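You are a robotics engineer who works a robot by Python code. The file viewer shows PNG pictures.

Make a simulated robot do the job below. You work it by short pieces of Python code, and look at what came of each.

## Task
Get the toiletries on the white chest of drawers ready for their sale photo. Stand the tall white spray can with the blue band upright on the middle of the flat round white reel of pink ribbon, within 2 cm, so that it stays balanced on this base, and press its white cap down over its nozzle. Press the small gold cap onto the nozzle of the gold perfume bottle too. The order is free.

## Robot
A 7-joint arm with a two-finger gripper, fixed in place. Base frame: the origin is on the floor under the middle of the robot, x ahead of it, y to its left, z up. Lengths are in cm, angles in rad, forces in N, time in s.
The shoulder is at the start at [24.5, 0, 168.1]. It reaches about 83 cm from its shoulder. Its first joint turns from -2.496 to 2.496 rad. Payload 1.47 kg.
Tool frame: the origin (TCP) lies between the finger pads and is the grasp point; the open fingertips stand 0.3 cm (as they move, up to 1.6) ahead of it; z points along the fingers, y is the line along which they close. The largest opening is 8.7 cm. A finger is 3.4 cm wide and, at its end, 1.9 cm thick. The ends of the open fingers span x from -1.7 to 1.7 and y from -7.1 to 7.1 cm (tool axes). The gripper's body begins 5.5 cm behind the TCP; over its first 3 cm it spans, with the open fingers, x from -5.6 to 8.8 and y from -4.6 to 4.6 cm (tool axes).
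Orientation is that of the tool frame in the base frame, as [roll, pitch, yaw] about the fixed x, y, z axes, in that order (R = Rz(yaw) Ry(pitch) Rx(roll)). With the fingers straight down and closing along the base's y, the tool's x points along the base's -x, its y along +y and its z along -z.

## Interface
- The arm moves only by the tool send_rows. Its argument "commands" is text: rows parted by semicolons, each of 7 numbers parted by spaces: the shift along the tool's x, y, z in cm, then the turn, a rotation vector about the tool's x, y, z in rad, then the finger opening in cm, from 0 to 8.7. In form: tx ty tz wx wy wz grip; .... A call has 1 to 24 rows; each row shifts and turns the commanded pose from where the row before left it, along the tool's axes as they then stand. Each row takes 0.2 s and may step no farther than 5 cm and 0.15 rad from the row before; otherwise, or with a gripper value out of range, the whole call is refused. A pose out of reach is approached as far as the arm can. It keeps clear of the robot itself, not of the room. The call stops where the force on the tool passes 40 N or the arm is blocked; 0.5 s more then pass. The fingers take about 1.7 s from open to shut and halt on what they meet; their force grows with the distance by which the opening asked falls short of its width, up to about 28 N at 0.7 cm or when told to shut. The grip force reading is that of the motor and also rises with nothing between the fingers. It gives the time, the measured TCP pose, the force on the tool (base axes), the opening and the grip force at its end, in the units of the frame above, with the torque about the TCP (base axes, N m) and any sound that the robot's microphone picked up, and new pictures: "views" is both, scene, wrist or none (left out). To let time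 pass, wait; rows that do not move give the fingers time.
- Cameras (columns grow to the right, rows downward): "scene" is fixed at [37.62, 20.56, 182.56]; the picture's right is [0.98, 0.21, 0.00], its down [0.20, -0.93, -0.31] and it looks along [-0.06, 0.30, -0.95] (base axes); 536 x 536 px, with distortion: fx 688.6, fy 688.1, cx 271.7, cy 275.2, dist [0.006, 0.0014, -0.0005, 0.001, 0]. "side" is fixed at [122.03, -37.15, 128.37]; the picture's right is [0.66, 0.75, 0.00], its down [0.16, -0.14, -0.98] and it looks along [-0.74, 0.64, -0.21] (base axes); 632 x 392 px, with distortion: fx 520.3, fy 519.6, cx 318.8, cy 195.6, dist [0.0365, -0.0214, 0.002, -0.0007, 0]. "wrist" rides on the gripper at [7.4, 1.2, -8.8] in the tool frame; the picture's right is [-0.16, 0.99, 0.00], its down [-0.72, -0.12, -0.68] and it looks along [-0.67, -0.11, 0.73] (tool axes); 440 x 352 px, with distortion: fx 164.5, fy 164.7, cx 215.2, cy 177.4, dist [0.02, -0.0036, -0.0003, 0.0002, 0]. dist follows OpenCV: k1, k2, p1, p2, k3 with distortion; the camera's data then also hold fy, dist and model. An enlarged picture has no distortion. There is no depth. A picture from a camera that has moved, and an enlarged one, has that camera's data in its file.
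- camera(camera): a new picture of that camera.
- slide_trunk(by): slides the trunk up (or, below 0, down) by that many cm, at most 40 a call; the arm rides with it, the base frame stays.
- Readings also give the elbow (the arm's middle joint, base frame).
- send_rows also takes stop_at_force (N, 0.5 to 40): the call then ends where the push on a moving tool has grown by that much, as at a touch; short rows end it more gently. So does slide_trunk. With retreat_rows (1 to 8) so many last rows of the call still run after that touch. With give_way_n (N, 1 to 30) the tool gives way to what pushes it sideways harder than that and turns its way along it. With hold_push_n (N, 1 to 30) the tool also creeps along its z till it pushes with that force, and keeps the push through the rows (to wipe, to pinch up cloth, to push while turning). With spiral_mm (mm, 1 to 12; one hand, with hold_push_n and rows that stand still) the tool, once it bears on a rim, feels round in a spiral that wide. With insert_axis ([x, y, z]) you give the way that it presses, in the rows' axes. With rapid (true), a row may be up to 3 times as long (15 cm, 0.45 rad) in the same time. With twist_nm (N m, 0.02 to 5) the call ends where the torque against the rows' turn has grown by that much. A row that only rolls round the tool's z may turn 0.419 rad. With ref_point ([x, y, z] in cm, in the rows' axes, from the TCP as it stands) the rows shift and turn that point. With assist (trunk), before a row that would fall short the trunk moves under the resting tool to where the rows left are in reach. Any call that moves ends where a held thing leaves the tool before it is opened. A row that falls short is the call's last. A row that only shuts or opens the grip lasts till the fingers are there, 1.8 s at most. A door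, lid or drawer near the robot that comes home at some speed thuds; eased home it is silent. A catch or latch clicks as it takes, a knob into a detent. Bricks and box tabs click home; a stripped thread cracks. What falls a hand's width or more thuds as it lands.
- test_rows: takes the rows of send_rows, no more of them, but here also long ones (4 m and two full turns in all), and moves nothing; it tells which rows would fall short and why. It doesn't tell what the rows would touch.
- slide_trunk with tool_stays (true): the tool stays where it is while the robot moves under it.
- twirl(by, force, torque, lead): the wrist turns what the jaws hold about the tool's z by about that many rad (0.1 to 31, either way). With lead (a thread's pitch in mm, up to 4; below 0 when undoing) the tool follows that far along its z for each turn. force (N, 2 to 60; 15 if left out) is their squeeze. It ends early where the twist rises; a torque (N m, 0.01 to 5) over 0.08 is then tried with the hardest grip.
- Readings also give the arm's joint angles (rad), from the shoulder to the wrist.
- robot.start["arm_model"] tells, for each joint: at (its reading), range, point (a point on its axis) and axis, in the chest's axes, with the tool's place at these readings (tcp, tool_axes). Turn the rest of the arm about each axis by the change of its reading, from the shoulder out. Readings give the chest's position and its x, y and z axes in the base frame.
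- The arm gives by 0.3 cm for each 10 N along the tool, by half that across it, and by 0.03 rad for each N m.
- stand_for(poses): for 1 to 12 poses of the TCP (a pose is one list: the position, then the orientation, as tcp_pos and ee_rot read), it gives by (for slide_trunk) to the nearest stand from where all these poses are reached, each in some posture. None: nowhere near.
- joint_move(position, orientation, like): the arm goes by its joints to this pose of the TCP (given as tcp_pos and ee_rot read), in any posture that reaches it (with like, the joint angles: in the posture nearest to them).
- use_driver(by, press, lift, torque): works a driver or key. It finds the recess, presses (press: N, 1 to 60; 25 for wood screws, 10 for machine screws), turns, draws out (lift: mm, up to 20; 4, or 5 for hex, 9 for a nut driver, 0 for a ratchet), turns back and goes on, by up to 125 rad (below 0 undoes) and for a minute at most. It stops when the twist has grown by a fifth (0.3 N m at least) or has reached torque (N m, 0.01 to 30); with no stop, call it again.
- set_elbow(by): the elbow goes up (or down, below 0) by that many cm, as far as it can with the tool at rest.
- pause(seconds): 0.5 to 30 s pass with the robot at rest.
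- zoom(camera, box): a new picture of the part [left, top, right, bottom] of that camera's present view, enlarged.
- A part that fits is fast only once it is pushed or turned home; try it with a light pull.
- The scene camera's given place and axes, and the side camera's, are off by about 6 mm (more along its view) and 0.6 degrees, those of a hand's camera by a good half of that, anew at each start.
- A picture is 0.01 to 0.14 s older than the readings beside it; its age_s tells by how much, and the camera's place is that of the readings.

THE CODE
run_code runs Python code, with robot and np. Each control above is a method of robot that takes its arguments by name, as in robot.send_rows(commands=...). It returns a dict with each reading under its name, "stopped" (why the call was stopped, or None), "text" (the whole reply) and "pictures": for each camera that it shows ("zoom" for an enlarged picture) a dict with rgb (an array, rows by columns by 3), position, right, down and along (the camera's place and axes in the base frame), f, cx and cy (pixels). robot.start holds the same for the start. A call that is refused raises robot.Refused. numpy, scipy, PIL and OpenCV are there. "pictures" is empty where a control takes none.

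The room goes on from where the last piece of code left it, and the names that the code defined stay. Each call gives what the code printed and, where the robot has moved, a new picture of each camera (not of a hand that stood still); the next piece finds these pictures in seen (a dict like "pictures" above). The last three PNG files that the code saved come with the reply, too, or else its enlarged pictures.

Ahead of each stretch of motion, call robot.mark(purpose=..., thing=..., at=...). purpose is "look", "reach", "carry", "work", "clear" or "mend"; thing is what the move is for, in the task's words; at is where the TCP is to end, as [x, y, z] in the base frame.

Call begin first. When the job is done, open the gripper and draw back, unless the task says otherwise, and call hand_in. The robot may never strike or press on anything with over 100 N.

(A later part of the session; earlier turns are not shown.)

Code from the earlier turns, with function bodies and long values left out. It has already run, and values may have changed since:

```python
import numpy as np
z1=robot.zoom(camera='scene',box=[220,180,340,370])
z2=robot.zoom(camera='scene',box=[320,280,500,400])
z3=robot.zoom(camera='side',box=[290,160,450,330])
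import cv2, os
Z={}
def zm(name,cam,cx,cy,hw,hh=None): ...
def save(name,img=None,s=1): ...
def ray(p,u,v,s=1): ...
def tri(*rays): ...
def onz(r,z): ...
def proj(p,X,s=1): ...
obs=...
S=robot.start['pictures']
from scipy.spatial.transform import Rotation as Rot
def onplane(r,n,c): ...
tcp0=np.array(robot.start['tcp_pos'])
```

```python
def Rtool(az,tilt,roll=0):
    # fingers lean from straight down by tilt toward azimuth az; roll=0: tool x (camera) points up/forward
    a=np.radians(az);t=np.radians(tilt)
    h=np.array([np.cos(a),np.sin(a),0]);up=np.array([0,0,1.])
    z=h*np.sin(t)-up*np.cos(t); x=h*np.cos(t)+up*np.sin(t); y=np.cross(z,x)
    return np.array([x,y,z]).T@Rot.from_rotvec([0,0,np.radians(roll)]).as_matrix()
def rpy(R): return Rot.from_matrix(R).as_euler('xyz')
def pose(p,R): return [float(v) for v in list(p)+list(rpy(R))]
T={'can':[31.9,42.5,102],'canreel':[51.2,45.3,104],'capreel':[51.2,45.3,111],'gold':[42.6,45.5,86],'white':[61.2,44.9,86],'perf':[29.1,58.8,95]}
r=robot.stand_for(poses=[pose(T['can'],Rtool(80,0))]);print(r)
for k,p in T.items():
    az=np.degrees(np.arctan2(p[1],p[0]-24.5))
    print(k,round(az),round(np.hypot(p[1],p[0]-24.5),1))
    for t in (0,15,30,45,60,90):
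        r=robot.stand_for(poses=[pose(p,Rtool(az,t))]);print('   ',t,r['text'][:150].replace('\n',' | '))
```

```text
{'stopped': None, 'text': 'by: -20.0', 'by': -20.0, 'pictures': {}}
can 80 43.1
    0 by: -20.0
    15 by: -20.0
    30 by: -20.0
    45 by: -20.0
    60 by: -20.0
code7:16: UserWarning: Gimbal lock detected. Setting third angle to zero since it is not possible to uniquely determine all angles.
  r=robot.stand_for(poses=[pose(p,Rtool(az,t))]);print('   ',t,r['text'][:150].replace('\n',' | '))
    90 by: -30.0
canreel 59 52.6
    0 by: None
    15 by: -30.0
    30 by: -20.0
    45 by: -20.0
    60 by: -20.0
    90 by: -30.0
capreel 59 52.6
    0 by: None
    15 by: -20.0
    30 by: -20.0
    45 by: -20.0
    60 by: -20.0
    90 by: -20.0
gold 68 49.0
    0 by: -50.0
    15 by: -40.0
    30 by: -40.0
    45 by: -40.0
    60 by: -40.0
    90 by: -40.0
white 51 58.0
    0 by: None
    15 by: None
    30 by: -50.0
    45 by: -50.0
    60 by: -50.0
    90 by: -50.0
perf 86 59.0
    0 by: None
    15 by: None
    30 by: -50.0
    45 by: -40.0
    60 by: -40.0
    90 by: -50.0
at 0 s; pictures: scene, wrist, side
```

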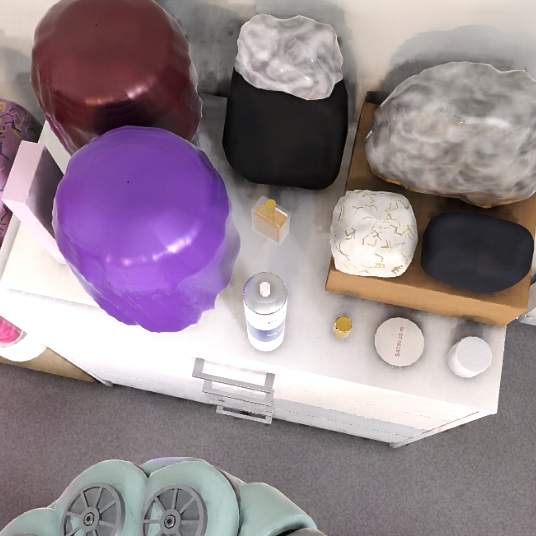

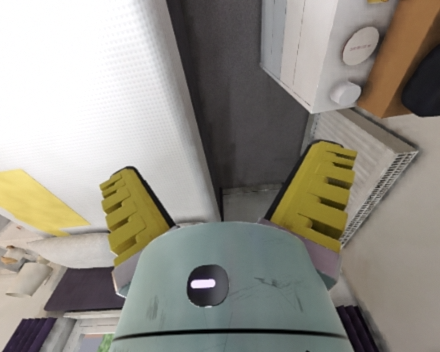

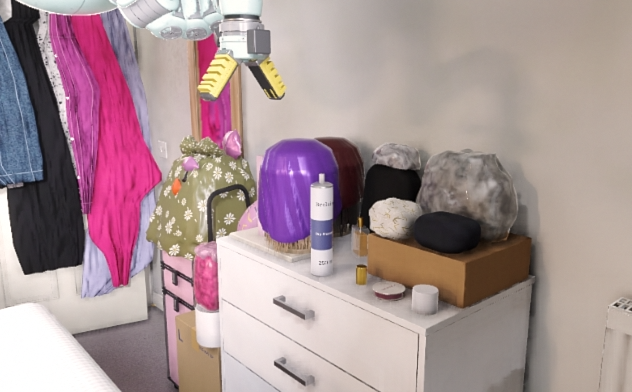

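```python
import warnings; warnings.filterwarnings('ignore')
from scipy.optimize import least_squares
AM=robot.start['arm_model']
def fk(q,chestz):
    R=np.eye(3);t=np.zeros(3);pts=[]
    for i in range(7):
        p=np.array(AM['point'][i]);a=np.array(AM['axis'][i])
        pts.append(R@p+t)
        Ri=Rot.from_rotvec(a*(q[i]-AM['at'][i])).as_matrix()
        t=t+R@(p-Ri@p);R=R@Ri
    c=np.array([0.08,0.01,chestz])
    return R@np.array(AM['tcp'])+t+c,R@np.array(AM['tool_axes']).T,np.array(pts)+c
lo,hi=np.array(AM['range']).T
def ik(p,R,chestz,q0,w=0.02):
    sc=np.linalg.norm(AM['axis'],axis=1)
    def f(q):
        P,RR,_=fk(q,chestz)
        return np.r_[P-p,20*Rot.from_matrix(RR@R.T).as_rotvec(),w*sc*(q-q0)]
    s=least_squares(f,np.clip(q0,lo+1e-4,hi-1e-4),bounds=(lo,hi))
    return s.x,np.linalg.norm(s.fun[:6])
K={'precan':([36,33.5,98],115,89.9),'can':([32.2,41.8,98],115,89.9),'canup':([32.2,41.8,105],115,89.9),'canreel':([51.2,44.5,99.6],90,89.9),'back':([53,37,99.6],90,89.9),
'prewhite':([61.2,37,87],90,89.9),'white':([61.2,44,86],90,89.9),'capreel':([51.2,44.5,115],90,89.9),'back2':([50,37,110],90,89.9),'gold':([42.6,45.2,86],90,80),'perfup':([29.2,58.5,99],113,80),'perf':([29.2,58.5,94],113,80)}
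P=[pose(p,Rtool(a,t)) for p,a,t in K.values()]
print(robot.stand_for(poses=P)['text'])
for k,pp in zip(K,P): print(k,robot.stand_for(poses=[pp])['text'])
for by in (-35,-40,-45,-50):
    print('by',by)
    q=np.array(AM['at']);cz=159.64+by
    p0,R0,_=fk(q,cz)
    for k,(p,a,t) in K.items():
        R1=Rtool(a,t);rv=Rot.from_matrix(R1@R0.T).as_rotvec();em=0
        for s in np.linspace(0,1,11)[1:]:
            q,e=ik(p0+(np.array(p)-p0)*s,Rot.from_rotvec(rv*s).as_matrix()@R0,cz,q);em=max(em,e)
        p0=np.array(p);R0=R1
        pts=fk(q,cz)[2]
        print('  %-9s'%k,q,'err %.1f %.1f'%(e,em),'elbow',pts[3],'wrist',pts[5])
```

```text
by: -60.0
precan by: -30.0
can by: -30.0
canup by: -20.0
canreel by: -40.0
back by: -30.0
prewhite by: -50.0
white by: -60.0
capreel by: -20.0
back2 by: -20.0
gold by: -40.0
perfup by: -40.0
perf by: -50.0
by -35
  precan    [ 0.55  0.02 -0.53  0.01  0.34 -0.37  1.  ] err 0.0 9.0 elbow [ 42.12   1.87 103.05] wrist [43.71 16.97 98.03]
  can       [ 0.06 -0.01 -0.54  0.12  0.46 -0.36  1.07] err 0.0 0.0 elbow [ 38.31   9.95 102.35] wrist [39.91 25.27 98.04]
  canup     [ 0.12  0.07 -0.63  0.05  0.52 -0.28  1.23] err 0.0 0.0 elbow [ 41.46   9.47 106.94] wrist [ 39.91  25.27 105.04]
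  canreel   [-0.59  0.19  0.06  0.09  1.98 -0.38  0.89] err 1.8 1.8 elbow [ 41.19  13.2  107.12] wrist [ 49.39  25.31 100.66]
  back      [-0.27  0.23 -0.    0.01  1.78 -0.46  0.71] err 0.0 1.5 elbow [ 44.91   8.65 109.02] wrist [53.   18.76 99.63]
  prewhite  [-0.32  0.13  0.07  0.1   1.89 -0.4   0.79] err 9.4 9.4 elbow [ 42.2    7.36 103.38] wrist [51.86 16.3  94.3 ]
  white     [-0.49  0.14  0.06  0.08  2.06 -0.35  0.68] err 12.6 12.6 elbow [ 40.98  10.68 104.03] wrist [49.4  21.02 95.22]
  capreel   [-0.89  0.3   0.34  0.14  1.97 -0.41  1.59] err 0.0 10.7 elbow [ 40.3   14.56 114.84] wrist [ 51.2   26.26 115.04]
  back2     [-0.7   0.1   0.63  0.33  2.67 -0.38  1.8 ] err 0.0 0.0 elbow [ 40.78   5.87 107.93] wrist [ 50.    18.76 110.04]
  gold      [-0.8   0.1   0.05  0.06  2.24 -0.35  0.48] err 3.1 3.1 elbow [ 35.84  14.27 102.06] wrist [40.4  25.71 91.86]
  perfup    [-1.15  0.23  0.06  0.09  1.87 -0.27  1.05] err 6.4 6.4 elbow [ 32.13  20.73 109.44] wrist [ 32.63  35.81 104.16]
  perf      [-1.16  0.2   0.05  0.07  2.06 -0.28  0.79] err 7.9 7.9 elbow [ 31.46  20.25 107.44] wrist [ 31.87  34.73 100.68]
by -40
  precan    [ 0.56  0.07 -0.61 -0.04  0.43 -0.32  1.12] err 0.0 13.9 elbow [ 43.72   1.31 101.3 ] wrist [43.71 16.97 98.04]
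  can       [ 0.11  0.05 -0.6   0.06  0.5  -0.3   1.17] err 0.0 0.0 elbow [ 40.82   9.5  100.55] wrist [39.91 25.27 98.04]
  canup     [ 0.1   0.18 -0.63  0.    0.85 -0.25  1.18] err 0.0 0.0 elbow [ 43.16   9.69 106.59] wrist [ 39.91  25.27 105.04]
  canreel   [-0.58  0.23  0.06  0.1   1.88 -0.38  1.07] err 0.4 0.4 elbow [ 42.09  13.46 104.52] wrist [50.76 26.03 99.8 ]
  back      [-0.08  0.29 -0.15 -0.06  1.7  -0.41  0.63] err 0.0 0.1 elbow [ 46.61   7.05 108.45] wrist [53.   18.76 99.63]
  prewhite  [-0.31  0.15  0.07  0.11  1.84 -0.41  0.9 ] err 7.2 7.2 elbow [43.2   7.48 99.88] wrist [53.57 16.71 91.94]
  white     [-0.48  0.16  0.06  0.09  2.   -0.35  0.8 ] err 10.4 10.4 elbow [ 41.86  10.87 100.47] wrist [50.84 21.59 92.73]
  capreel   [-0.82  0.35  0.29  0.17  1.76 -0.4   1.81] err 0.0 8.7 elbow [ 40.97  14.23 112.53] wrist [ 51.2   26.26 115.04]
  back2     [-0.64  0.16  0.63  0.37  2.53 -0.37  2.07] err 0.0 0.0 elbow [ 42.01   5.61 105.71] wrist [ 50.    18.76 110.04]
  gold      [-0.78  0.13  0.06  0.07  2.13 -0.35  0.64] err 0.6 0.6 elbow [37.04 14.8  98.66] wrist [42.16 26.93 89.6 ]
  perfup    [-1.03  0.25 -0.05  0.22  1.14 -0.27  1.85] err 5.3 5.3 elbow [ 32.91  20.99 105.46] wrist [ 33.13  36.89 103.76]
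  perf      [-1.15  0.23  0.06  0.09  1.87 -0.27  1.05] err 6.4 6.4 elbow [ 32.13  20.73 104.44] wrist [32.63 35.81 99.16]
by -45
  precan    [ 0.51  0.17 -0.63 -0.08  0.81 -0.29  1.  ] err 0.0 14.9 elbow [ 45.42   1.4  101.28] wrist [43.71 16.97 98.03]
  can       [ 0.08  0.16 -0.59 -0.    0.91 -0.25  1.04] err 0.0 0.0 elbow [ 43.09   9.75 100.22] wrist [39.91 25.27 98.03]
  canup     [ 0.09  0.29 -0.63 -0.04  1.23 -0.24  1.09] err 0.0 0.0 elbow [ 43.5    9.79 106.79] wrist [ 39.91  25.27 105.04]
  canreel   [-0.31  0.27 -0.16  0.12  1.51 -0.33  1.26] err 0.0 0.0 elbow [ 44.03  12.16 101.95] wrist [51.2  26.26 99.64]
  back      [ 0.22  0.26 -0.4   0.03  1.3  -0.32  1.05] err 0.0 0.0 elbow [ 46.67   4.53 103.27] wrist [53.   18.76 99.64]
  prewhite  [-0.29  0.19  0.06  0.12  1.79 -0.42  1.02] err 5.3 5.3 elbow [44.16  7.62 96.67] wrist [55.2  17.12 90.08]
  white     [-0.47  0.19  0.06  0.09  1.93 -0.36  0.92] err 8.6 8.6 elbow [42.7  11.05 97.15] wrist [52.21 22.13 90.64]
  capreel   [-0.53  0.42  0.02  0.18  1.38 -0.37  2.01] err 0.2 7.1 elbow [ 42.52  13.2  111.06] wrist [ 51.01  26.16 114.97]
  back2     [-0.44  0.24  0.33  0.45  1.84 -0.39  2.6 ] err 0.0 0.0 elbow [ 44.75   6.33 101.45] wrist [ 49.99  18.76 110.04]
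  gold      [-0.72  0.08  0.06  0.32  1.49 -0.3   1.67] err 0.0 0.0 elbow [36.47 12.6  91.12] wrist [42.6  27.24 89.17]
  perfup    [-1.03  0.29 -0.06  0.23  1.03 -0.29  2.03] err 4.6 4.6 elbow [ 32.97  21.46 102.89] wrist [ 33.4   37.44 102.74]
  perf      [-1.03  0.25 -0.05  0.22  1.14 -0.27  1.85] err 5.3 5.3 elbow [ 32.91  20.99 100.45] wrist [33.13 36.89 98.76]
by -50
  precan    [ 0.47  0.32 -0.63 -0.16  1.4  -0.32  0.7 ] err 0.0 16.9 elbow [ 45.57   2.07 103.53] wrist [43.71 16.97 98.03]
  can       [ 0.04  0.3  -0.56 -0.1   1.55 -0.26  0.67] err 0.0 0.0 elbow [ 43.81  10.19 101.64] wrist [39.91 25.27 98.03]
  canup     [ 0.09  0.43 -0.61 -0.09  1.68 -0.29  0.99] err 0.0 0.0 elbow [ 41.89   9.73 108.23] wrist [ 39.91  25.27 105.03]
  canreel   [-0.33  0.36 -0.14  0.03  1.66 -0.33  1.17] err 0.0 0.0 elbow [ 44.21  12.2  102.67] wrist [51.2  26.26 99.64]
  back      [ 0.17  0.38 -0.35 -0.05  1.61 -0.34  0.94] err 0.0 0.0 elbow [ 46.5    4.94 104.37] wrist [53.   18.76 99.63]
  prewhite  [-0.28  0.22  0.06  0.12  1.74 -0.43  1.16] err 3.9 3.9 elbow [45.01  7.75 93.77] wrist [56.64 17.5  88.72]
  white     [-0.46  0.23  0.06  0.1   1.86 -0.36  1.07] err 7.1 7.1 elbow [43.45 11.2  94.07] wrist [53.43 22.61 88.98]
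  capreel   [-0.53  0.46  0.01  0.19  1.28 -0.37  2.21] err 1.5 5.8 elbow [ 41.76  12.85 108.52] wrist [ 49.72  25.48 114.26]
  back2     [-0.44  0.31  0.27  0.43  1.71 -0.43  2.7 ] err 0.0 0.9 elbow [45.16  7.49 99.78] wrist [ 49.99  18.76 110.04]
  gold      [-0.81  0.1   0.22  0.42  1.42 -0.3   2.26] err 0.0 0.0 elbow [37.7  12.08 87.76] wrist [42.59 27.24 89.17]
  perfup    [-1.04  0.33 -0.06  0.24  0.95 -0.3   2.19] err 4.4 4.4 elbow [ 32.88  21.66 100.5 ] wrist [ 33.47  37.57 101.9 ]
  perf      [-1.03  0.29 -0.06  0.23  1.03 -0.29  2.03] err 4.6 4.6 elbow [32.97 21.46 97.89] wrist [33.4  37.44 97.74]
at 0 s; pictures: scene, wrist, side
```

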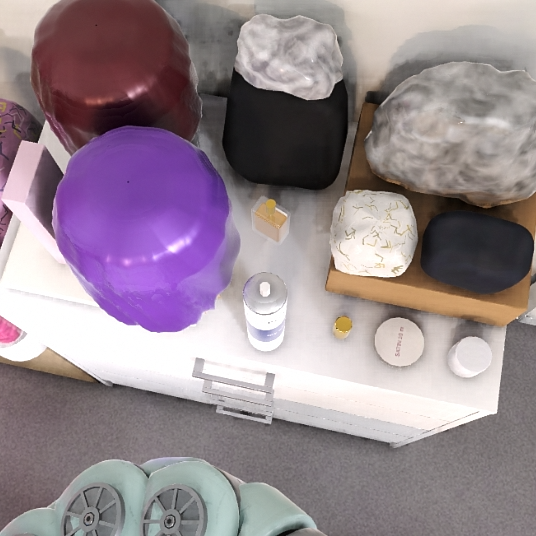

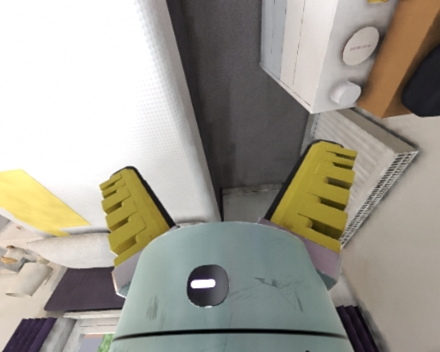

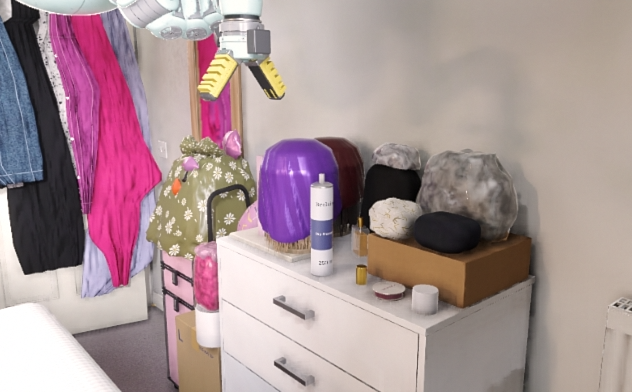

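```python
def ok(p,R,by):
    r=robot.stand_for(poses=[pose(np.array(p)+[0,0,-by],R)]);return r['by']
for nm,p,a,t in [('can',[32.2,41.8,98],115,89.9),('precan',[36,33.5,98],115,89.9),('canup',[32.2,41.8,105],115,89.9),('canreel',[51.2,44.5,99.6],90,89.9),('prewhite',[61.2,37,99.6],90,89.9),('white',[61.2,44,86],90,89.9),('white+2',[62.8,45.2,86],90,89.9),('white',[61.2,44,86],85,89.9),('white',[61.2,44,86],90,80),('perf',[29.2,58.5,94],113,89.9),('perf',[29.2,58.5,94],113,80),('perf+2',[29.7,60.5,94],113,80),('perf',[29.2,58.5,94],113,65),('capreel',[51.2,44.5,113],90,89.9)]:
    print(nm,a,t,[(by,ok(p,Rtool(a,t),by)) for by in (-35,-40,-45,-50,-55,-60,-65,-70)])
```

```text
can 115 89.9 [(-35, 0.0), (-40, 0.0), (-45, 0.0), (-50, 0.0), (-55, 0.0), (-60, 0.0), (-65, 0.0), (-70, 0.0)]
precan 115 89.9 [(-35, 0.0), (-40, 0.0), (-45, 0.0), (-50, 0.0), (-55, 0.0), (-60, 0.0), (-65, 0.0), (-70, 0.0)]
canup 115 89.9 [(-35, 0.0), (-40, 0.0), (-45, 0.0), (-50, 0.0), (-55, 0.0), (-60, 0.0), (-65, 0.0), (-70, 0.0)]
canreel 90 89.9 [(-35, 0.0), (-40, 0.0), (-45, 0.0), (-50, 0.0), (-55, 0.0), (-60, 0.0), (-65, 0.0), (-70, 0.0)]
prewhite 90 89.9 [(-35, -10.0), (-40, 0.0), (-45, 0.0), (-50, 0.0), (-55, 0.0), (-60, 0.0), (-65, 0.0), (-70, 0.0)]
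white 90 89.9 [(-35, -30.0), (-40, -20.0), (-45, -20.0), (-50, -10.0), (-55, -10.0), (-60, 0.0), (-65, 0.0), (-70, 0.0)]
white+2 90 89.9 [(-35, -30.0), (-40, -20.0), (-45, -20.0), (-50, -10.0), (-55, -10.0), (-60, 0.0), (-65, 0.0), (-70, 0.0)]
white 85 89.9 [(-35, -20.0), (-40, -20.0), (-45, -10.0), (-50, -10.0), (-55, 0.0), (-60, 0.0), (-65, 0.0), (-70, 0.0)]
white 90 80 [(-35, -20.0), (-40, -20.0), (-45, -10.0), (-50, -10.0), (-55, 0.0), (-60, 0.0), (-65, 0.0), (-70, 0.0)]
perf 113 89.9 [(-35, -10.0), (-40, -10.0), (-45, 0.0), (-50, 0.0), (-55, 0.0), (-60, 0.0), (-65, 0.0), (-70, 0.0)]
perf 113 80 [(-35, -10.0), (-40, -10.0), (-45, 0.0), (-50, 0.0), (-55, 0.0), (-60, 0.0), (-65, 0.0), (-70, 0.0)]
perf+2 113 80 [(-35, -20.0), (-40, -10.0), (-45, -10.0), (-50, 0.0), (-55, 0.0), (-60, 0.0), (-65, 0.0), (-70, 0.0)]
perf 113 65 [(-35, -10.0), (-40, 0.0), (-45, 0.0), (-50, 0.0), (-55, 0.0), (-60, 0.0), (-65, 0.0), (-70, 0.0)]
capreel 90 89.9 [(-35, 0.0), (-40, 0.0), (-45, 0.0), (-50, 0.0), (-55, 0.0), (-60, 0.0), (-65, 0.0), (-70, 0.0)]
at 0 s; pictures: scene, wrist, side
```

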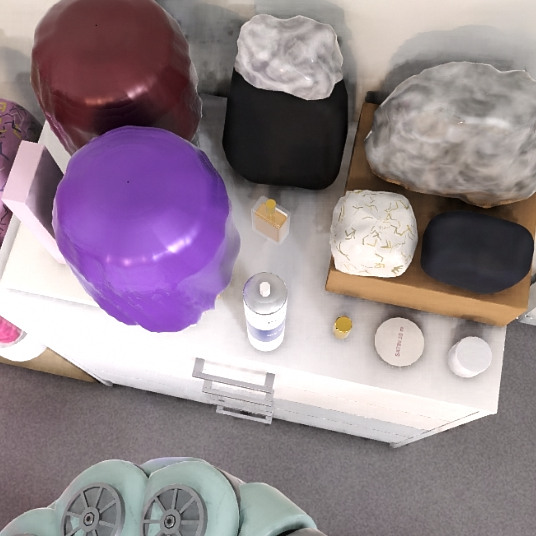

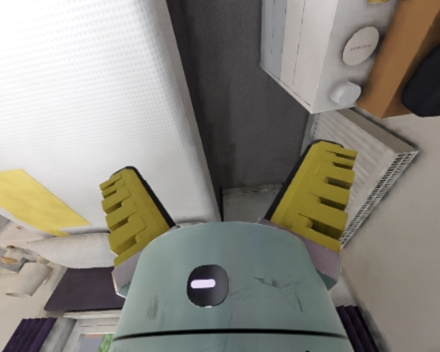

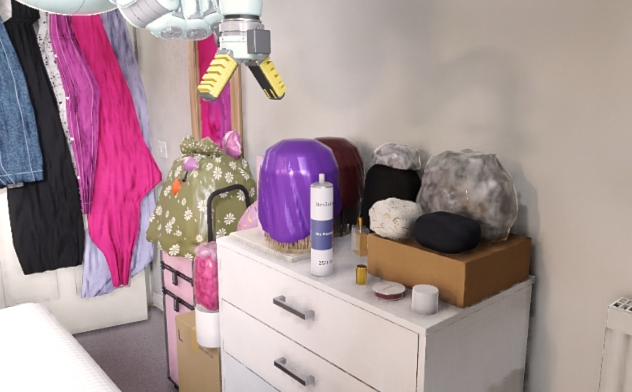

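```python
from scipy.interpolate import CubicSpline, PchipInterpolator
from scipy.spatial.transform import Slerp
last=robot.start
def cur(r=None):
    r=r or last
    return np.array(r['tcp_pos'],float),Rot.from_euler('xyz',r['ee_rot']).as_matrix()
def rows_from(poses,p0,R0):
    out=[]
    for p,R,g in poses:
        t=R0.T@(np.array(p)-p0);w=Rot.from_matrix(R0.T@R).as_rotvec()
        out.append('%.3f %.3f %.3f %.4f %.4f %.4f %.2f'%(*t,*w,g));p0=np.array(p,float);R0=R
    return '; '.join(out)
def ease(n,a=0.25):
    # trapezoid speed profile
    t=(np.arange(n)+0.5)/n;v=np.minimum(1,np.minimum(t,1-t)/a+0.15);return np.cumsum(v)/v.sum()
def bez(P,s):
    P=[np.array(x,float) for x in P]
    while len(P)>1: P=[a+(b-a)*s for a,b in zip(P[:-1],P[1:])]
    return P[0]
def chk(cmd):
    A=np.array([[float(x) for x in r.split()] for r in cmd.split(';')])
    print('rows',len(A),'max step %.2f turn %.3f'%(np.linalg.norm(A[:,:3],axis=1).max(),np.linalg.norm(A[:,3:6],axis=1).max()))
LOG=[]
def rep(r):
    global last
    last=r;LOG.append(r);print(r['text']);return r
def hdir(az): return np.array([np.cos(np.radians(az)),np.sin(np.radians(az)),0])
p0,R0=cur()
can=np.array([31.95,42.55,99.0])
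pre=can-hdir(115)*9
def path1(p0,pre,mid):
    return [(bez([p0,mid,pre],s),Rtool(180-65*min(1,s*1.0),90*s),8.7) for s in ease(18)]
for mid in ([46,22,128],[42,20,128],[44,25,130]):
    cmd=rows_from(path1(p0,pre+[0,0,40],mid),p0,R0);chk(cmd)
    print(robot.test_rows(commands=cmd)['text'])
for p,R,g in path1(p0,pre+[0,0,40],[42,20,128]): print(p,p-18.2*R[:,2])
```

```text
rows 18 max step 2.40 turn 0.131
would fall short: row 2, 3, 4, 5, 6, 7, 8, 9, 10, 11, 12, 13, 14, 15, 16, 17, 18 (row 2: joint 3, 6 at its end (1 is at the shoulder); short by 0.7 cm and 0.052 rad; another posture of the arm reaches the last pose; with assist the robot looks for a place from which the rows are in reach)
rows 18 max step 2.38 turn 0.131
would fall short: row 2, 3, 4, 5, 6, 7, 8, 9, 10, 11, 12, 13, 14, 15, 16, 17, 18 (row 2: joint 3, 6 at its end (1 is at the shoulder); short by 0.7 cm and 0.052 rad; another posture of the arm reaches the last pose; with assist the robot looks for a place from which the rows are in reach)
rows 18 max step 2.10 turn 0.131
would fall short: row 1, 2, 3, 4, 5, 6, 7, 8, 9, 10, 11, 12, 13, 14, 15, 16, 17, 18 (row 1: joint 3, 6 at its end (1 is at the shoulder); short by 0.3 cm and 0.017 rad; another posture of the arm reaches the last pose; with assist the robot looks for a place from which the rows are in reach)
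[ 48.57  10.83 125.87] [ 49.07  10.82 144.06]
[ 48.12  11.46 126.04] [ 49.56  11.38 144.18]
[ 47.48  12.41 126.31] [ 50.26  12.09 144.29]
[ 46.63  13.68 126.73] [ 51.11  12.85 144.35]
[ 45.72  15.1  127.26] [ 51.91  13.46 144.3 ]
[ 44.82  16.56 127.88] [ 52.54  13.86 144.13]
[ 43.92  18.07 128.57] [ 52.95  14.11 143.87]
[ 43.03  19.62 129.34] [ 53.11  14.24 143.51]
[ 42.14  21.22 130.2 ] [ 52.99  14.31 143.07]
[ 41.26  22.86 131.13] [ 52.58  14.36 142.56]
[ 40.38  24.55 132.15] [ 51.87  14.45 142.01]
[ 39.51  26.28 133.25] [ 50.86  14.64 141.42]
[ 38.64  28.06 134.42] [ 49.57  14.99 140.83]
[ 37.78  29.88 135.68] [ 48.01  15.53 140.24]
[ 36.99  31.61 136.92] [ 46.35  16.26 139.72]
[ 36.39  32.95 137.91] [ 44.98  16.98 139.35]
[ 35.97  33.89 138.61] [ 43.99  17.55 139.12]
[ 35.75  34.39 139.  ] [ 43.45  17.9  139.  ]
at 0 s; pictures: scene, wrist, side
```

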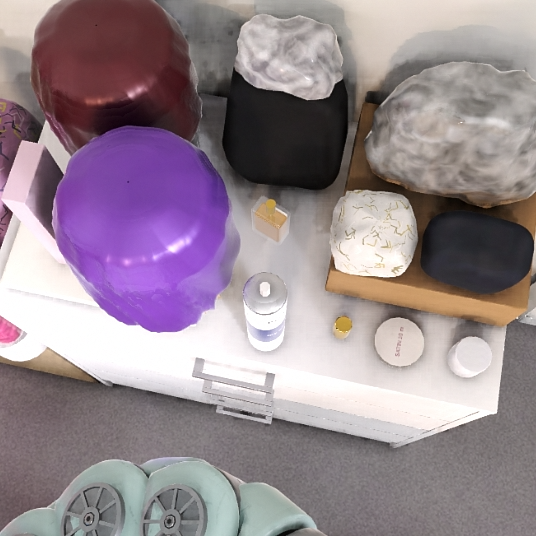

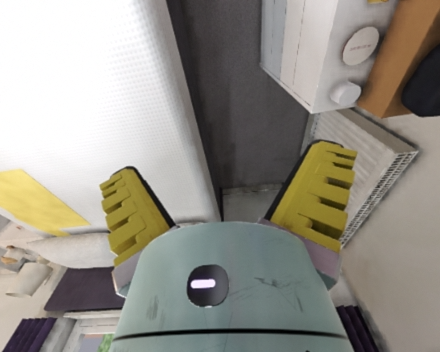

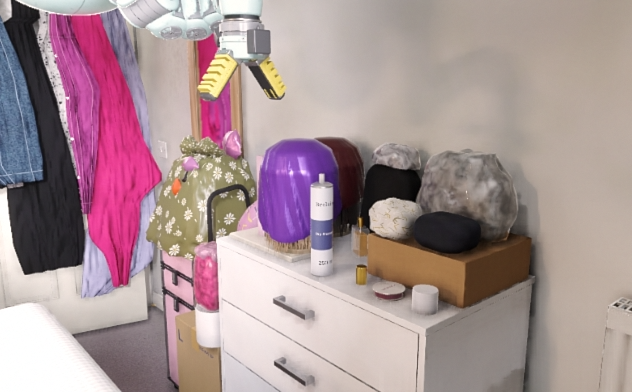

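```python
def rx(a): c,s=np.cos(a),np.sin(a);return np.array([[1,0,0],[0,c,-s],[0,s,c]])
def ry(a): c,s=np.cos(a),np.sin(a);return np.array([[c,0,s],[0,1,0],[-s,0,c]])
def rz(a): c,s=np.cos(a),np.sin(a);return np.array([[c,-s,0],[s,c,0],[0,0,1]])
RT=np.eye(3)
def fk2(q,cz,L=(4.7,4.7,4.7,4.7),axes=False):
    L3,d4,L5,d6=L
    p=np.array([24.58,0.01,cz]);R=rz(-q[0]);pts=[p];ax=[]
    seq=[(ry(-q[1]),4.7)]*3+[(rx(-q[2]),4.7),(rx(-q[2]),L3)]+[(ry(-q[3]),d4)]*3+[(ry(-q[3]),4.7),(rz(-q[4]),L5),(ry(-q[5]),d6),(ry(-q[5]),d6),(ry(-q[5]),6.0),(rz(-q[6]),12.24)]
    for Ri,l in seq:
        R=R@Ri;p=p-R[:,2]*l;pts.append(p);ax.append(R)
    if axes: return ax
    return p,R@RT,np.array(pts)
qa=np.array(AM['at']);c0=np.array([0.08,0.01,0])
def f(L):
    p,R,pts=fk2(qa,0,L);return np.r_[(pts[[2,4,8,9,12,13]]-c0-np.array(AM['point'][1:])).ravel()]
s=least_squares(f,[4.7]*4);print(s.x,np.abs(s.fun).max());LL=tuple(s.x)
RT=fk2(qa,0,LL)[1].T@np.array(AM['tool_axes']).T;print(RT)
ax=fk2(qa,0,LL,True);print(-ax[10][:,1]*3,-ax[5][:,1]*4)
sc=np.linalg.norm(AM['axis'],axis=1)
def ik2(p,R,cz,q0,w=0.02,wm=0.0):
    def f(q):
        P,RR,_=fk2(q,cz,LL)
        return np.r_[P-p,20*Rot.from_matrix(RR@R.T).as_rotvec(),w*sc*(q-q0),wm*((q-(lo+hi)/2)/((hi-lo)/2))**2]
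    s=least_squares(f,np.clip(q0,lo+1e-4,hi-1e-4),bounds=(lo,hi))
    return s.x,np.linalg.norm(s.fun[:6])
rng=np.random.default_rng(0)
for nm,p,R,by in [('pre',pre,Rtool(115,90),-40),('can',can,Rtool(115,90),-40),('reel',[51.2,44.5,100.6],Rtool(90,90),-40),('white',[61.2,44,86],Rtool(90,90),-60),('capreel',[51.2,44.5,111],Rtool(90,90),-60),('gold',[42.6,45.2,86],Rtool(90,80),-60),('perf',[29.2,58.5,94],Rtool(113,80),-60)]:
    print(nm);sol=[]
    for i in range(14):
        q,e=ik2(np.array(p),R,159.64+by,rng.uniform(lo,hi)*np.array([.4,1,1,1,1,1,1]),w=0.01)
        if e<0.05: sol.append(q)
    for q in sorted(sol,key=lambda q:q[2]): print('  ',q,'elbow',fk2(q,159.64+by,LL)[2][8])
```

```text
[4.7  4.7  4.82 4.69] 0.013010746959629671
[[-1. -0. -0.]
 [-0.  1. -0.]
 [ 0. -0. -1.]]
[-1.36 -2.67 -0.  ] [ 1.84 -0.5  -3.52]
pre
   [-0.51  0.   -0.01  0.54 -1.64  0.51 -0.98] elbow [34.51  5.99 90.22]
   [-0.56  0.01  0.07  0.53 -1.51  0.46 -0.97] elbow [35.72  4.66 90.44]
   [-0.58  0.01  0.11  0.53 -1.47  0.45 -0.97] elbow [36.19  4.16 90.61]
   [-0.67  0.01  0.26  0.53 -1.24  0.37 -1.01] elbow [38.21  2.16 91.89]
   [-0.68  0.01  0.28  0.53  1.94 -0.36  2.12] elbow [38.45  1.94 92.11]
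   [-0.72  0.01  0.34  0.52 -1.1   0.33 -1.06] elbow [39.2   1.27 92.89]
   [-0.8   0.    0.48  0.51 -0.81  0.28 -1.19] elbow [40.67  0.1  95.02]
   [-0.9  -0.01  0.63  0.5  -0.41  0.23 -1.43] elbow [41.81 -0.57 97.69]
can
   [-1.01  0.05  0.19  0.49  1.59 -0.31  2.22] elbow [36.88  9.46 91.81]
   [-1.04  0.05  0.23  0.49 -1.49  0.3  -0.93] elbow [37.47  9.14 92.16]
   [-1.09  0.05  0.3   0.48 -1.37  0.27 -0.94] elbow [38.4   8.67 92.86]
   [-1.38  0.01  0.63  0.44 -0.47  0.15 -1.39] elbow [41.53  7.39 97.89]
   [-1.38  0.01  0.63  0.44 -0.47  0.15 -1.39] elbow [41.53  7.39 97.89]
   [-1.38  0.01  0.63  0.44 -0.47  0.15 -1.39] elbow [41.53  7.39 97.89]
reel
   [-0.    0.06 -0.63  0.34  0.32 -0.46  1.69] elbow [36.19 17.28 98.84]
   [ 1.72 -0.08 -0.63 -0.3   2.56  0.18 -1.35] elbow [44.14  9.01 99.02]
   [-0.2   0.1  -0.47  0.38 -2.57  0.44 -1.3 ] elbow [36.89 16.71 96.57]
   [-0.49  0.14 -0.19  0.4   0.96 -0.38  2.07] elbow [39.15 14.67 94.04]
   [-0.58  0.15 -0.09  0.4   1.09 -0.36  2.13] elbow [40.12 13.74 93.68]
   [-0.67  0.15 -0.    0.4  -1.93  0.33 -0.97] elbow [40.94 12.94 93.64]
   [-0.76  0.15  0.1   0.4  -1.79  0.3  -0.95] elbow [41.83 12.02 93.87]
   [-0.9   0.15  0.23  0.39 -1.58  0.26 -0.95] elbow [42.85 10.92 94.61]
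   [-1.42  0.08  0.63  0.3  -0.57  0.18 -1.35] elbow [44.13  9.01 99.06]
white
   [ 1.66 -0.34 -0.63 -0.06 -1.07 -0.43  1.6 ] elbow [46.6  15.67 85.52]
   [ 1.66 -0.34 -0.63 -0.06 -1.07 -0.43  1.6 ] elbow [46.6  15.67 85.52]
   [ 0.36  0.56 -0.61 -0.12  2.1  -0.28  0.98] elbow [52.03 11.03 92.1 ]
   [ 0.42  0.45 -0.6  -0.02  1.54 -0.25  1.32] elbow [51.43 10.26 88.5 ]
   [ 0.4   0.39 -0.59  0.02  1.26 -0.27  1.5 ] elbow [50.76 10.57 86.72]
   [ 0.3   0.32 -0.55  0.11  0.94 -0.32  1.73] elbow [49.39 11.94 84.16]
   [-0.05  0.28 -0.36  0.23 -2.2   0.38 -1.22] elbow [48.47 13.91 81.36]
   [-0.56  0.29  0.04  0.28 -1.74  0.37 -1.11] elbow [49.29 13.58 80.05]
   [-0.71  0.29  0.16  0.27 -1.57  0.36 -1.12] elbow [49.39 13.28 80.36]
   [-0.72  0.29  0.17  0.27  1.58 -0.36  2.01] elbow [49.39 13.25 80.4 ]
   [-0.78  0.29  0.22  0.26  1.65 -0.35  2.  ] elbow [49.37 13.17 80.6 ]
   [-1.43  0.32  0.61  0.08  2.1  -0.41  1.66] elbow [46.95 15.11 84.79]
capreel
   [ 0.06  0.45 -0.63  0.32  0.39 -0.43  2.79] elbow [46.17 16.4  97.18]
   [ 0.06  0.45 -0.63  0.32  0.39 -0.43  2.79] elbow [46.17 16.4  97.18]
   [-0.88  0.44  0.24  0.4   1.19 -0.46  3.  ] elbow [49.   17.42 96.  ]
   [-1.02  0.44  0.38  0.38 -1.81  0.45 -0.18] elbow [48.48 16.9  96.31]
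   [-1.08  0.44  0.42  0.37 -1.77  0.44 -0.2 ] elbow [48.2  16.76 96.43]
   [-1.37  0.44  0.63  0.32  1.54 -0.44  2.78] elbow [45.98 16.62 97.13]
   [-1.37  0.44  0.63  0.32  1.54 -0.44  2.78] elbow [45.98 16.62 97.13]
gold
   [-0.79  0.12 -0.37  0.56  0.24 -0.53  2.37] elbow [31.46 19.09 78.99]
   [-0.91  0.14  0.1   0.55 -2.33  0.42 -0.24] elbow [39.19 14.51 77.21]
   [-0.92  0.14  0.15  0.54  0.87 -0.4   2.95] elbow [39.9  13.98 77.49]
   [-0.93  0.14  0.16  0.54 -2.26  0.4  -0.18] elbow [40.11 13.81 77.59]
   [-0.95  0.14  0.21  0.54  0.92 -0.38  3.  ] elbow [40.69 13.34 77.93]
   [-0.97  0.14  0.26  0.54 -2.17  0.36 -0.1 ] elbow [41.26 12.85 78.35]
perf
   [ 1.14 -0.34 -0.63 -0.22 -1.6  -0.36  2.43] elbow [33.77 25.72 89.62]
   [ 1.14 -0.34 -0.63 -0.22 -1.6  -0.36  2.43] elbow [33.77 25.72 89.62]
   [ 1.14 -0.34 -0.63 -0.22 -1.6  -0.36  2.43] elbow [33.77 25.72 89.62]
   [ 1.14 -0.34 -0.63 -0.22 -1.6  -0.36  2.43] elbow [33.77 25.72 89.62]
   [ 1.14 -0.34 -0.63 -0.22 -1.6  -0.36  2.43] elbow [33.77 25.72 89.62]
   [ 1.16 -0.34 -0.62 -0.23  1.53  0.36 -0.7 ] elbow [33.97 25.75 89.48]
   [-0.49  0.34 -0.6   0.24  0.23 -0.36  2.46] elbow [33.97 25.87 89.27]
   [-0.71  0.33 -0.47  0.3   0.31 -0.41  2.49] elbow [33.21 26.96 87.97]
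   [-0.87  0.33 -0.33  0.34 -2.71  0.42 -0.6 ] elbow [33.39 27.6  87.12]
   [-1.09  0.34 -0.13  0.36 -2.49  0.43 -0.51] elbow [34.34 27.97 86.42]
   [-1.96  0.34  0.6   0.24  1.52 -0.36  2.46] elbow [34.13 25.78 89.36]
at 0 s; pictures: none, as the robot has not moved
```

```python
cz=159.64-40
for qg in ([-0.6,0.01,0.12,0.53,-1.45,0.44,-0.97],[0.5,0.07,-0.5,0.2,0.43,-0.42,1.4],[-0.4,0.0,-0.1,0.53,1.3,-0.5,2.1]):
    qt,e=ik2(pre,Rtool(115,90),cz,np.array(qg));print(qt,e)
    a=fk2(qa,cz,LL)[0];d=(pre-a)/np.linalg.norm(pre-a);Ltot=0;pp=a
    for s in np.linspace(0,1,11):
        p,R,pts=fk2(qa+(qt-qa)*s,cz,LL);Ltot+=np.linalg.norm(p-pp);pp=p
        print('  ',p,'z',R[:,2],'off %.1f'%np.linalg.norm(np.cross(p-a,d)))
    print(Ltot)
```

```text
[-0.58  0.01  0.12  0.53 -1.45  0.44 -0.98] 3.954845332302658e-07
   [48.87 10.44 85.92] z [-0.  0. -1.] off 0.0
   [55.59  4.77 88.47] z [ 0.32 -0.28 -0.9 ] off 6.7
   [61.08  0.97 94.31] z [ 0.6  -0.48 -0.64] off 15.0
   [ 64.69   0.22 102.12] z [ 0.79 -0.55 -0.26] off 23.5
   [ 66.     3.   110.12] z [ 0.88 -0.46  0.15] off 30.4
   [ 64.87   8.89 116.5 ] z [ 0.84 -0.21  0.49] off 34.2
   [ 61.42  16.74 119.81] z [0.7  0.13 0.7 ] off 33.8
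   [ 56.08  24.87 119.25] z [0.47 0.49 0.73] off 29.3
   [ 49.49  31.44 114.9 ] z [0.18 0.78 0.6 ] off 21.2
   [ 42.43  34.92 107.65] z [-0.13  0.94  0.33] off 10.9
   [35.75 34.39 99.  ] z [-0.42  0.91  0.  ] off 0.0
94.8438129687963
[-0.36 -0.03 -0.36  0.55  0.98 -0.68  1.99] 8.779416204248926e-05
   [48.87 10.44 85.92] z [-0.  0. -1.] off 0.0
   [50.82 14.27 85.13] z [ 0.07  0.14 -0.99] off 4.0
   [51.98 18.25 84.9 ] z [ 0.11  0.28 -0.95] off 7.2
   [52.28 22.21 85.2 ] z [ 0.13  0.43 -0.9 ] off 9.7
   [51.68 25.96 85.98] z [ 0.11  0.57 -0.82] off 11.2
   [50.25 29.31 87.22] z [ 0.06  0.69 -0.72] off 11.7
   [48.07 32.07 88.88] z [-0.02  0.8  -0.61] off 11.2
   [45.32 34.08 90.95] z [-0.11  0.87 -0.47] off 9.7
   [42.2  35.19 93.37] z [-0.21  0.92 -0.33] off 7.3
   [38.93 35.31 96.08] z [-0.32  0.93 -0.17] off 4.0
   [35.75 34.39 99.  ] z [-0.42  0.91  0.  ] off 0.0
40.86453758858271
[-0.47 -0.   -0.09  0.54  1.4  -0.55  2.14] 4.180542827522709e-06
   [48.87 10.44 85.92] z [-0.  0. -1.] off 0.0
   [52.61 14.05 85.74] z [ 0.15  0.12 -0.98] off 5.1
   [55.24 18.07 86.21] z [ 0.26  0.25 -0.93] off 9.3
   [56.52 22.3  87.12] z [ 0.32  0.4  -0.86] off 12.5
   [56.32 26.47 88.29] z [ 0.32  0.55 -0.77] off 14.4
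   [54.7  30.26 89.61] z [ 0.27  0.69 -0.67] off 14.9
   [51.84 33.33 91.03] z [ 0.17  0.81 -0.56] off 14.0
   [48.07 35.41 92.6 ] z [ 0.03  0.9  -0.44] off 11.8
   [43.8 36.3 94.4] z [-0.12  0.94 -0.31] off 8.6
   [39.53 35.94 96.52] z [-0.28  0.95 -0.16] off 4.5
   [35.75 34.39 99.  ] z [-0.42  0.91  0.  ] off 0.0
46.49107740056135
at 0 s; pictures: none, as the robot has not moved
```

```python
def qpath(q0,q1,cz,n,g0,g1,pend=None,pstart=None):
    out=[];a=fk2(q0,cz,LL)[0];b=fk2(q1,cz,LL)[0]
    da=0 if pstart is None else pstart-a; db=0 if pend is None else pend-b
    for s in ease(n,0.2):
        p,R,_=fk2(q0+(q1-q0)*s,cz,LL);R=Rot.from_matrix(R).as_matrix()
        out.append((p+da*(1-s)+db*s,R,g0+(g1-g0)*s))
    return out
pre=can-hdir(115)*10
for qg in ([-0.4,-0.01,-0.2,0.54,1.2,-0.6,2.1],[-0.47,0.0,-0.09,0.54,1.4,-0.55,2.14],[-0.58,0.01,0.12,0.53,1.7,-0.44,2.16]):
    qt,e=ik2(pre,Rtool(115,90),cz,np.array(qg));print(qt,e)
    cmd=rows_from(qpath(qa,qt,159.64,22,8.7,8.7,pstart=p0),p0,R0);chk(cmd)
    print(robot.test_rows(commands=cmd)['text'])
```

```text
[-0.37 -0.01 -0.2   0.54  1.27 -0.62  2.1 ] 2.4092806849277334e-06
rows 22 max step 2.44 turn 0.159
every row is in reach
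[-0.43 -0.   -0.09  0.54  1.43 -0.56  2.15] 1.7157881717009754e-06
rows 22 max step 2.54 turn 0.175
every row is in reach
[-0.54  0.01  0.13  0.53  1.73 -0.45  2.16] 1.5716740426679551e-06
rows 22 max step 2.92 turn 0.203
every row is in reach
at 0 s; pictures: scene, wrist, side
```

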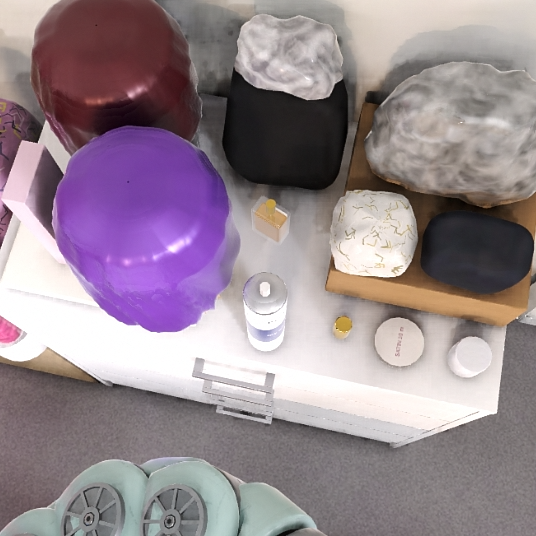

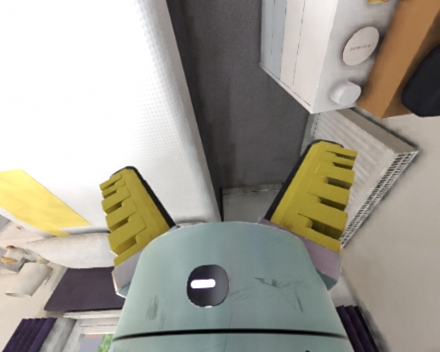

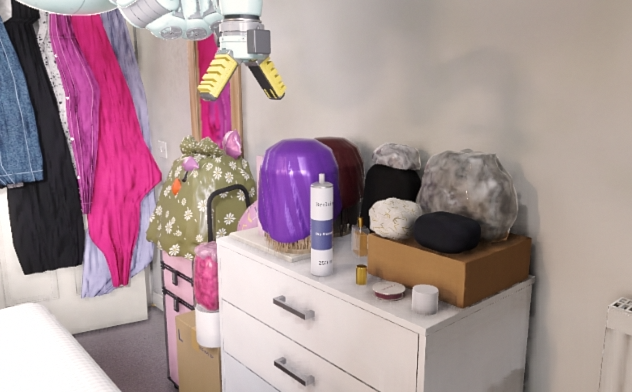

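```python
def handpts(g):
    th=np.radians(37)*g/8.7;P=[]
    for sg in (1,-1):
        for l in np.linspace(2.2,9.5,9):
            for o in (0,1.2,2.3):
                for x in (-1.7,0,1.7):
                    P.append([x,sg*(l*np.sin(th)+o*np.cos(th)),-7.6+l*np.cos(th)-o*np.sin(th)])
    for z in np.arange(-6,-19,-1.0):
        for a in np.arange(0,360,20): P.append([3.8*np.cos(np.radians(a)),3.8*np.sin(np.radians(a)),z])
    for y in (-1.6,0,1.6):
        for z in (-6.7,-8.6,-10.6): P.append([-5.6,y,z])
    for y in (-2.3,0,3.5):
        for z in (-7,-9,-12): P+= [[8.8,y,z],[5,y,z]]
    return np.array(P)
def dbox(P,a,b):
    d=np.maximum(np.array(a)-P,P-np.array(b));return np.linalg.norm(np.maximum(d,0),axis=1)+np.minimum(d.max(1),0)
def dcyl(P,c,r,z0,z1):
    d=np.c_[np.hypot(P[:,0]-c[0],P[:,1]-c[1])-r,np.maximum(z0-P[:,2],P[:,2]-z1)];return np.linalg.norm(np.maximum(d,0),axis=1)+np.minimum(d.max(1),0)
OB={'chest':lambda P:dbox(P,[-10,38.2,0],[66.7,80,82.4]),'box':lambda P:dbox(P,[39,51.2,82],[66.4,78,92.6]),'pouch':lambda P:dbox(P,[38.4,50.4,92.6],[65,62,100.5]),
'wig':lambda P:dcyl(P,[15.3,48.8],12,82,113),'bag':lambda P:dbox(P,[19,65,82],[38,80,110]),
'can':lambda P:dcyl(P,[31.95,42.55],2.62,82,107.2),'gold':lambda P:dcyl(P,[42.6,45.5],1.23,82,86.6),'white':lambda P:dcyl(P,[61.25,44.9],2.67,82,87),'reel':lambda P:dcyl(P,[51.2,45.3],3.65,82,84.1),'perf':lambda P:dcyl(P,[29.1,58.8],2.9,82,90.7)}
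def clear(path):
    out={}
    for k,f in OB.items():
        d=[f(p+handpts(g)@R.T).min() for p,R,g in path];i=int(np.argmin(d))
        if d[i]<8: out[k]=(round(float(d[i]),1),i)
    print(out)
def resample(fun,n,a=0.2,wr=25):
    ss=np.linspace(0,1,301);Q=[fun(s) for s in ss]
    dl=[np.hypot(np.linalg.norm(b[0]-a_[0]),wr*Rot.from_matrix(a_[1].T@b[1]).magnitude())+1e-9 for a_,b in zip(Q[:-1],Q[1:])]
    c=np.r_[0,np.cumsum(dl)];c/=c[-1]
    return [fun(float(np.interp(e,c,ss))) for e in ease(n,a)]
qt,e=ik2(pre,Rtool(115,90),cz,np.array([-0.4,-0.01,-0.2,0.54,1.2,-0.6,2.1]))
def swing(pstart,Rstart,dz=0,k=0.75):
    a,Ra,_=fk2(qa,cz+dz,LL);b,Rb,_=fk2(qt,cz+dz,LL);pe=pre+[0,0,dz]
    ea=Rot.from_matrix(Rstart@Ra.T).as_rotvec();eb=Rot.from_matrix(Rtool(115,90)@Rb.T).as_rotvec()
    def fun(s):
        p,R,_=fk2(qa+(qt-qa)*s,cz+dz,LL)
        p=p+(pstart-a)*(1-s)+(pe-b)*s
        p=k*p+(1-k)*(pstart+(pe-pstart)*s)
        return p,(Rot.from_rotvec(ea*(1-s)+eb*s)*Rot.from_matrix(R)).as_matrix(),(8.7 if s<0.6 else 7.0)
    return resample(fun,24,0.15,60)
for k in (1,0.7,0.4):
    pa=swing(p0,R0,40,k);cmd=rows_from(pa,p0,R0);chk(cmd);print(k,robot.test_rows(commands=cmd)['text'])
    clear([(p-[0,0,40],R,g) for p,R,g in pa])
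```

```text
rows 24 max step 2.42 turn 0.116
1 every row is in reach
{'chest': (7.6, 14), 'can': (6.3, 19)}
rows 24 max step 1.98 turn 0.116
0.7 would fall short: row 7, 9, 10, 12, 13, 14, 15, 16, 17, 18, 19, 20, 21, 22, 23, 24 (row 7: joint 3, 4 at its end (1 is at the shoulder); short by 2.0 cm and 0.122 rad; another posture of the arm reaches the last pose; with assist the robot looks for a place from which the rows are in reach)
{'can': (7.2, 19)}
rows 24 max step 1.77 turn 0.116
0.4 would fall short: row 4, 5, 6, 7, 8, 9, 10, 11, 12, 13, 14, 15, 16, 17, 18, 19, 20, 21, 22, 23 (row 4: joint 3, 4, 6 at its end (1 is at the shoulder); short by 1.5 cm and 0.122 rad; another posture of the arm reaches the last pose; with assist the robot looks for a place from which the rows are in reach)
{'can': (7.8, 22)}
at 0 s; pictures: scene, wrist, side
```

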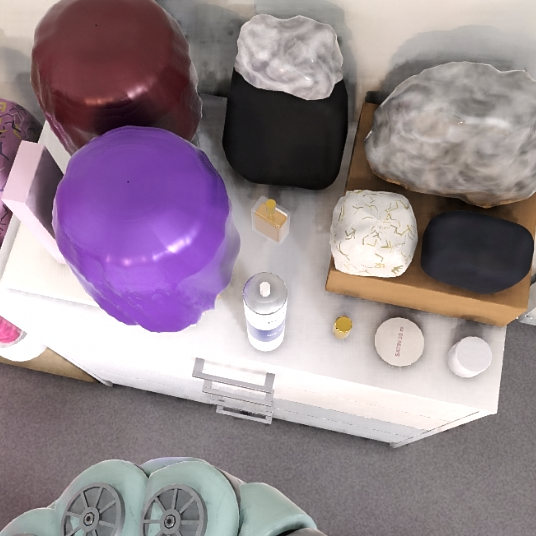

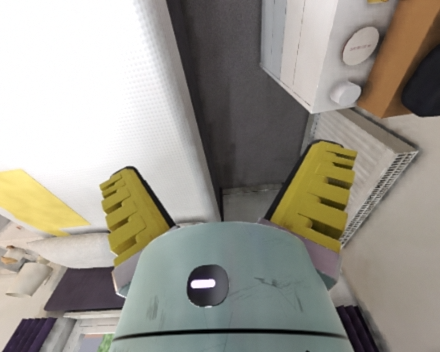

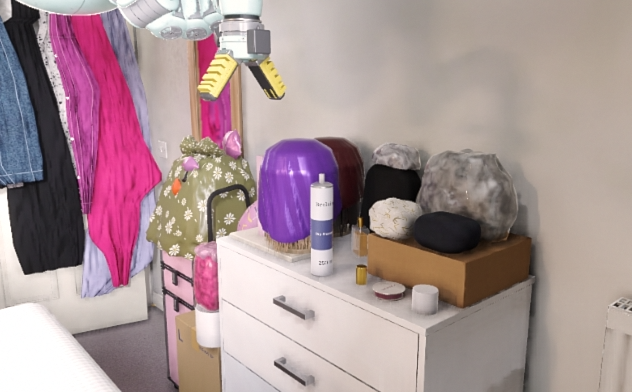

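```python
robot.mark(purpose='reach',thing='tall white spray can',at=[float(x) for x in pre])
rep(robot.slide_trunk(by=-40))
p1,R1=cur()
zm('sd_hand1','side',*proj(S['side'],p1+[0,0,5])[0],60);HP={'sd_hand1':last,'sd_f':robot.start,'sd_hand':robot.start}
pa=swing(p1,R1,0,1);cmd=rows_from(pa,p1,R1);chk(cmd);clear(pa)
t=robot.test_rows(commands=cmd)['text'];print(t)
if t.startswith('every row') and last['stopped'] is None:
    rep(robot.send_rows(commands=cmd))
```

```text
clock: 6.0
tcp_pos: [48.76, 10.46, 85.98]
ee_rot: [3.142, -0.001, 3.141]
ft_force: [-0.1, 0.5, -0.2]
ft_torque: [0.02, -0.02, 0.01]
width: 8.69
grip_force: 0.2
joint angles: [-0.461, 0.129, -0.621, 0.604, -1.667, -0.689, -0.473]
elbow: [34.73, 17.88, 104.25]
trunk travel left (down, up): [-57.1, 66.9]
chest position: [0.02, 0.01, 119.7]
chest axes: [[1.0, 0.0, 0.0], [0.0, 1.0, 0.0], [0.0, 0.0, 1.0]]
rows 24 max step 2.42 turn 0.116
{'chest': (7.6, 14), 'can': (6.3, 19)}
every row is in reach
clock: 11.3
tcp_pos: [36.07, 33.47, 98.95]
ee_rot: [-1.25, -1.569, 0.117]
ft_force: [-0.5, 0.2, 0.4]
ft_torque: [-0.01, 0.0, 0.01]
width: 7.04
grip_force: 2.9
joint angles: [-0.319, -0.028, -0.337, 0.548, 1.052, -0.682, 2.021]
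elbow: [30.8, 10.65, 91.92]
joints allow a turn about the tool's z of: [0.873, -5.061]
trunk travel left (down, up): [-57.1, 66.9]
chest position: [0.01, 0.01, 119.71]
chest axes: [[1.0, 0.0, -0.0001], [0.0, 1.0, 0.0], [0.0001, 0.0, 1.0]]
at 11 s; pictures: scene, wrist, side, 196_zoom.png
```

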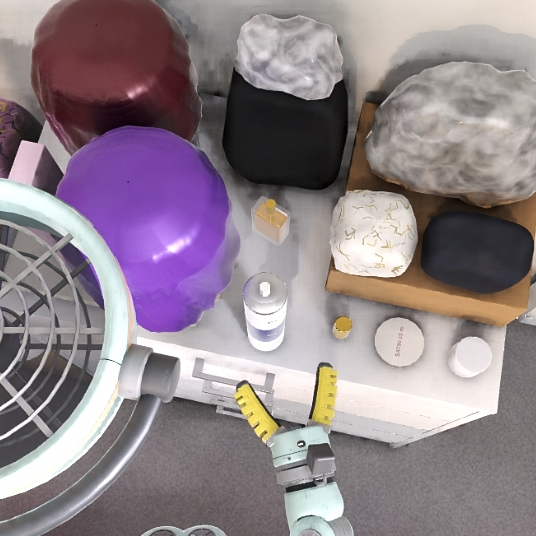

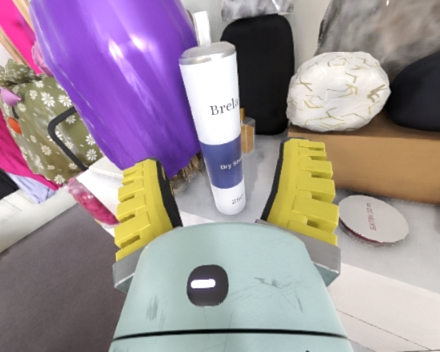

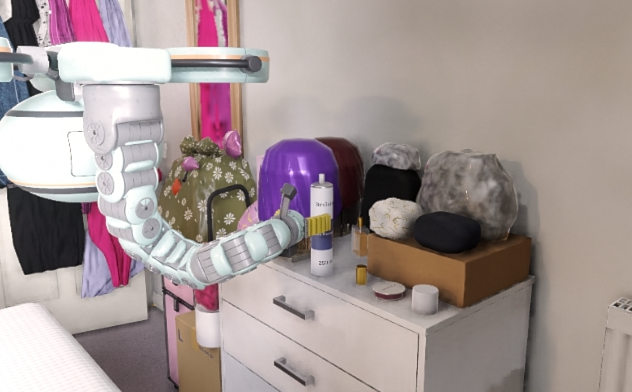

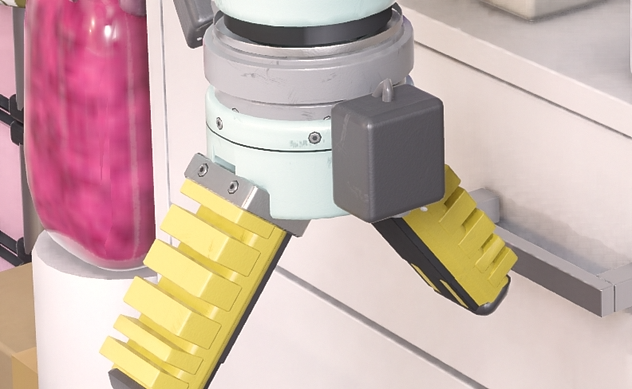

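```python
p2,R2=cur();print(p2,R2)
zm('sc_hand2','scene',292,415,70);HP['sc_hand2']=last
zm('sd_hand2','side',300,215,52);HP['sd_hand2']=last
zm('sd_ring','side',160,100,160)
for n in ('sc_hand2','sd_hand2','sd_ring'): save(n,s=2)
W2=seen['wrist'];SC2=seen['scene'];SD2=seen['side'];POSE2=last
```

```text
[36.07 33.47 98.95] [[ 0.    0.91 -0.42]
 [ 0.    0.42  0.91]
 [ 1.   -0.    0.  ]]
at 11 s; pictures: sc_hand2.png, sd_hand2.png, sd_ring.png
```

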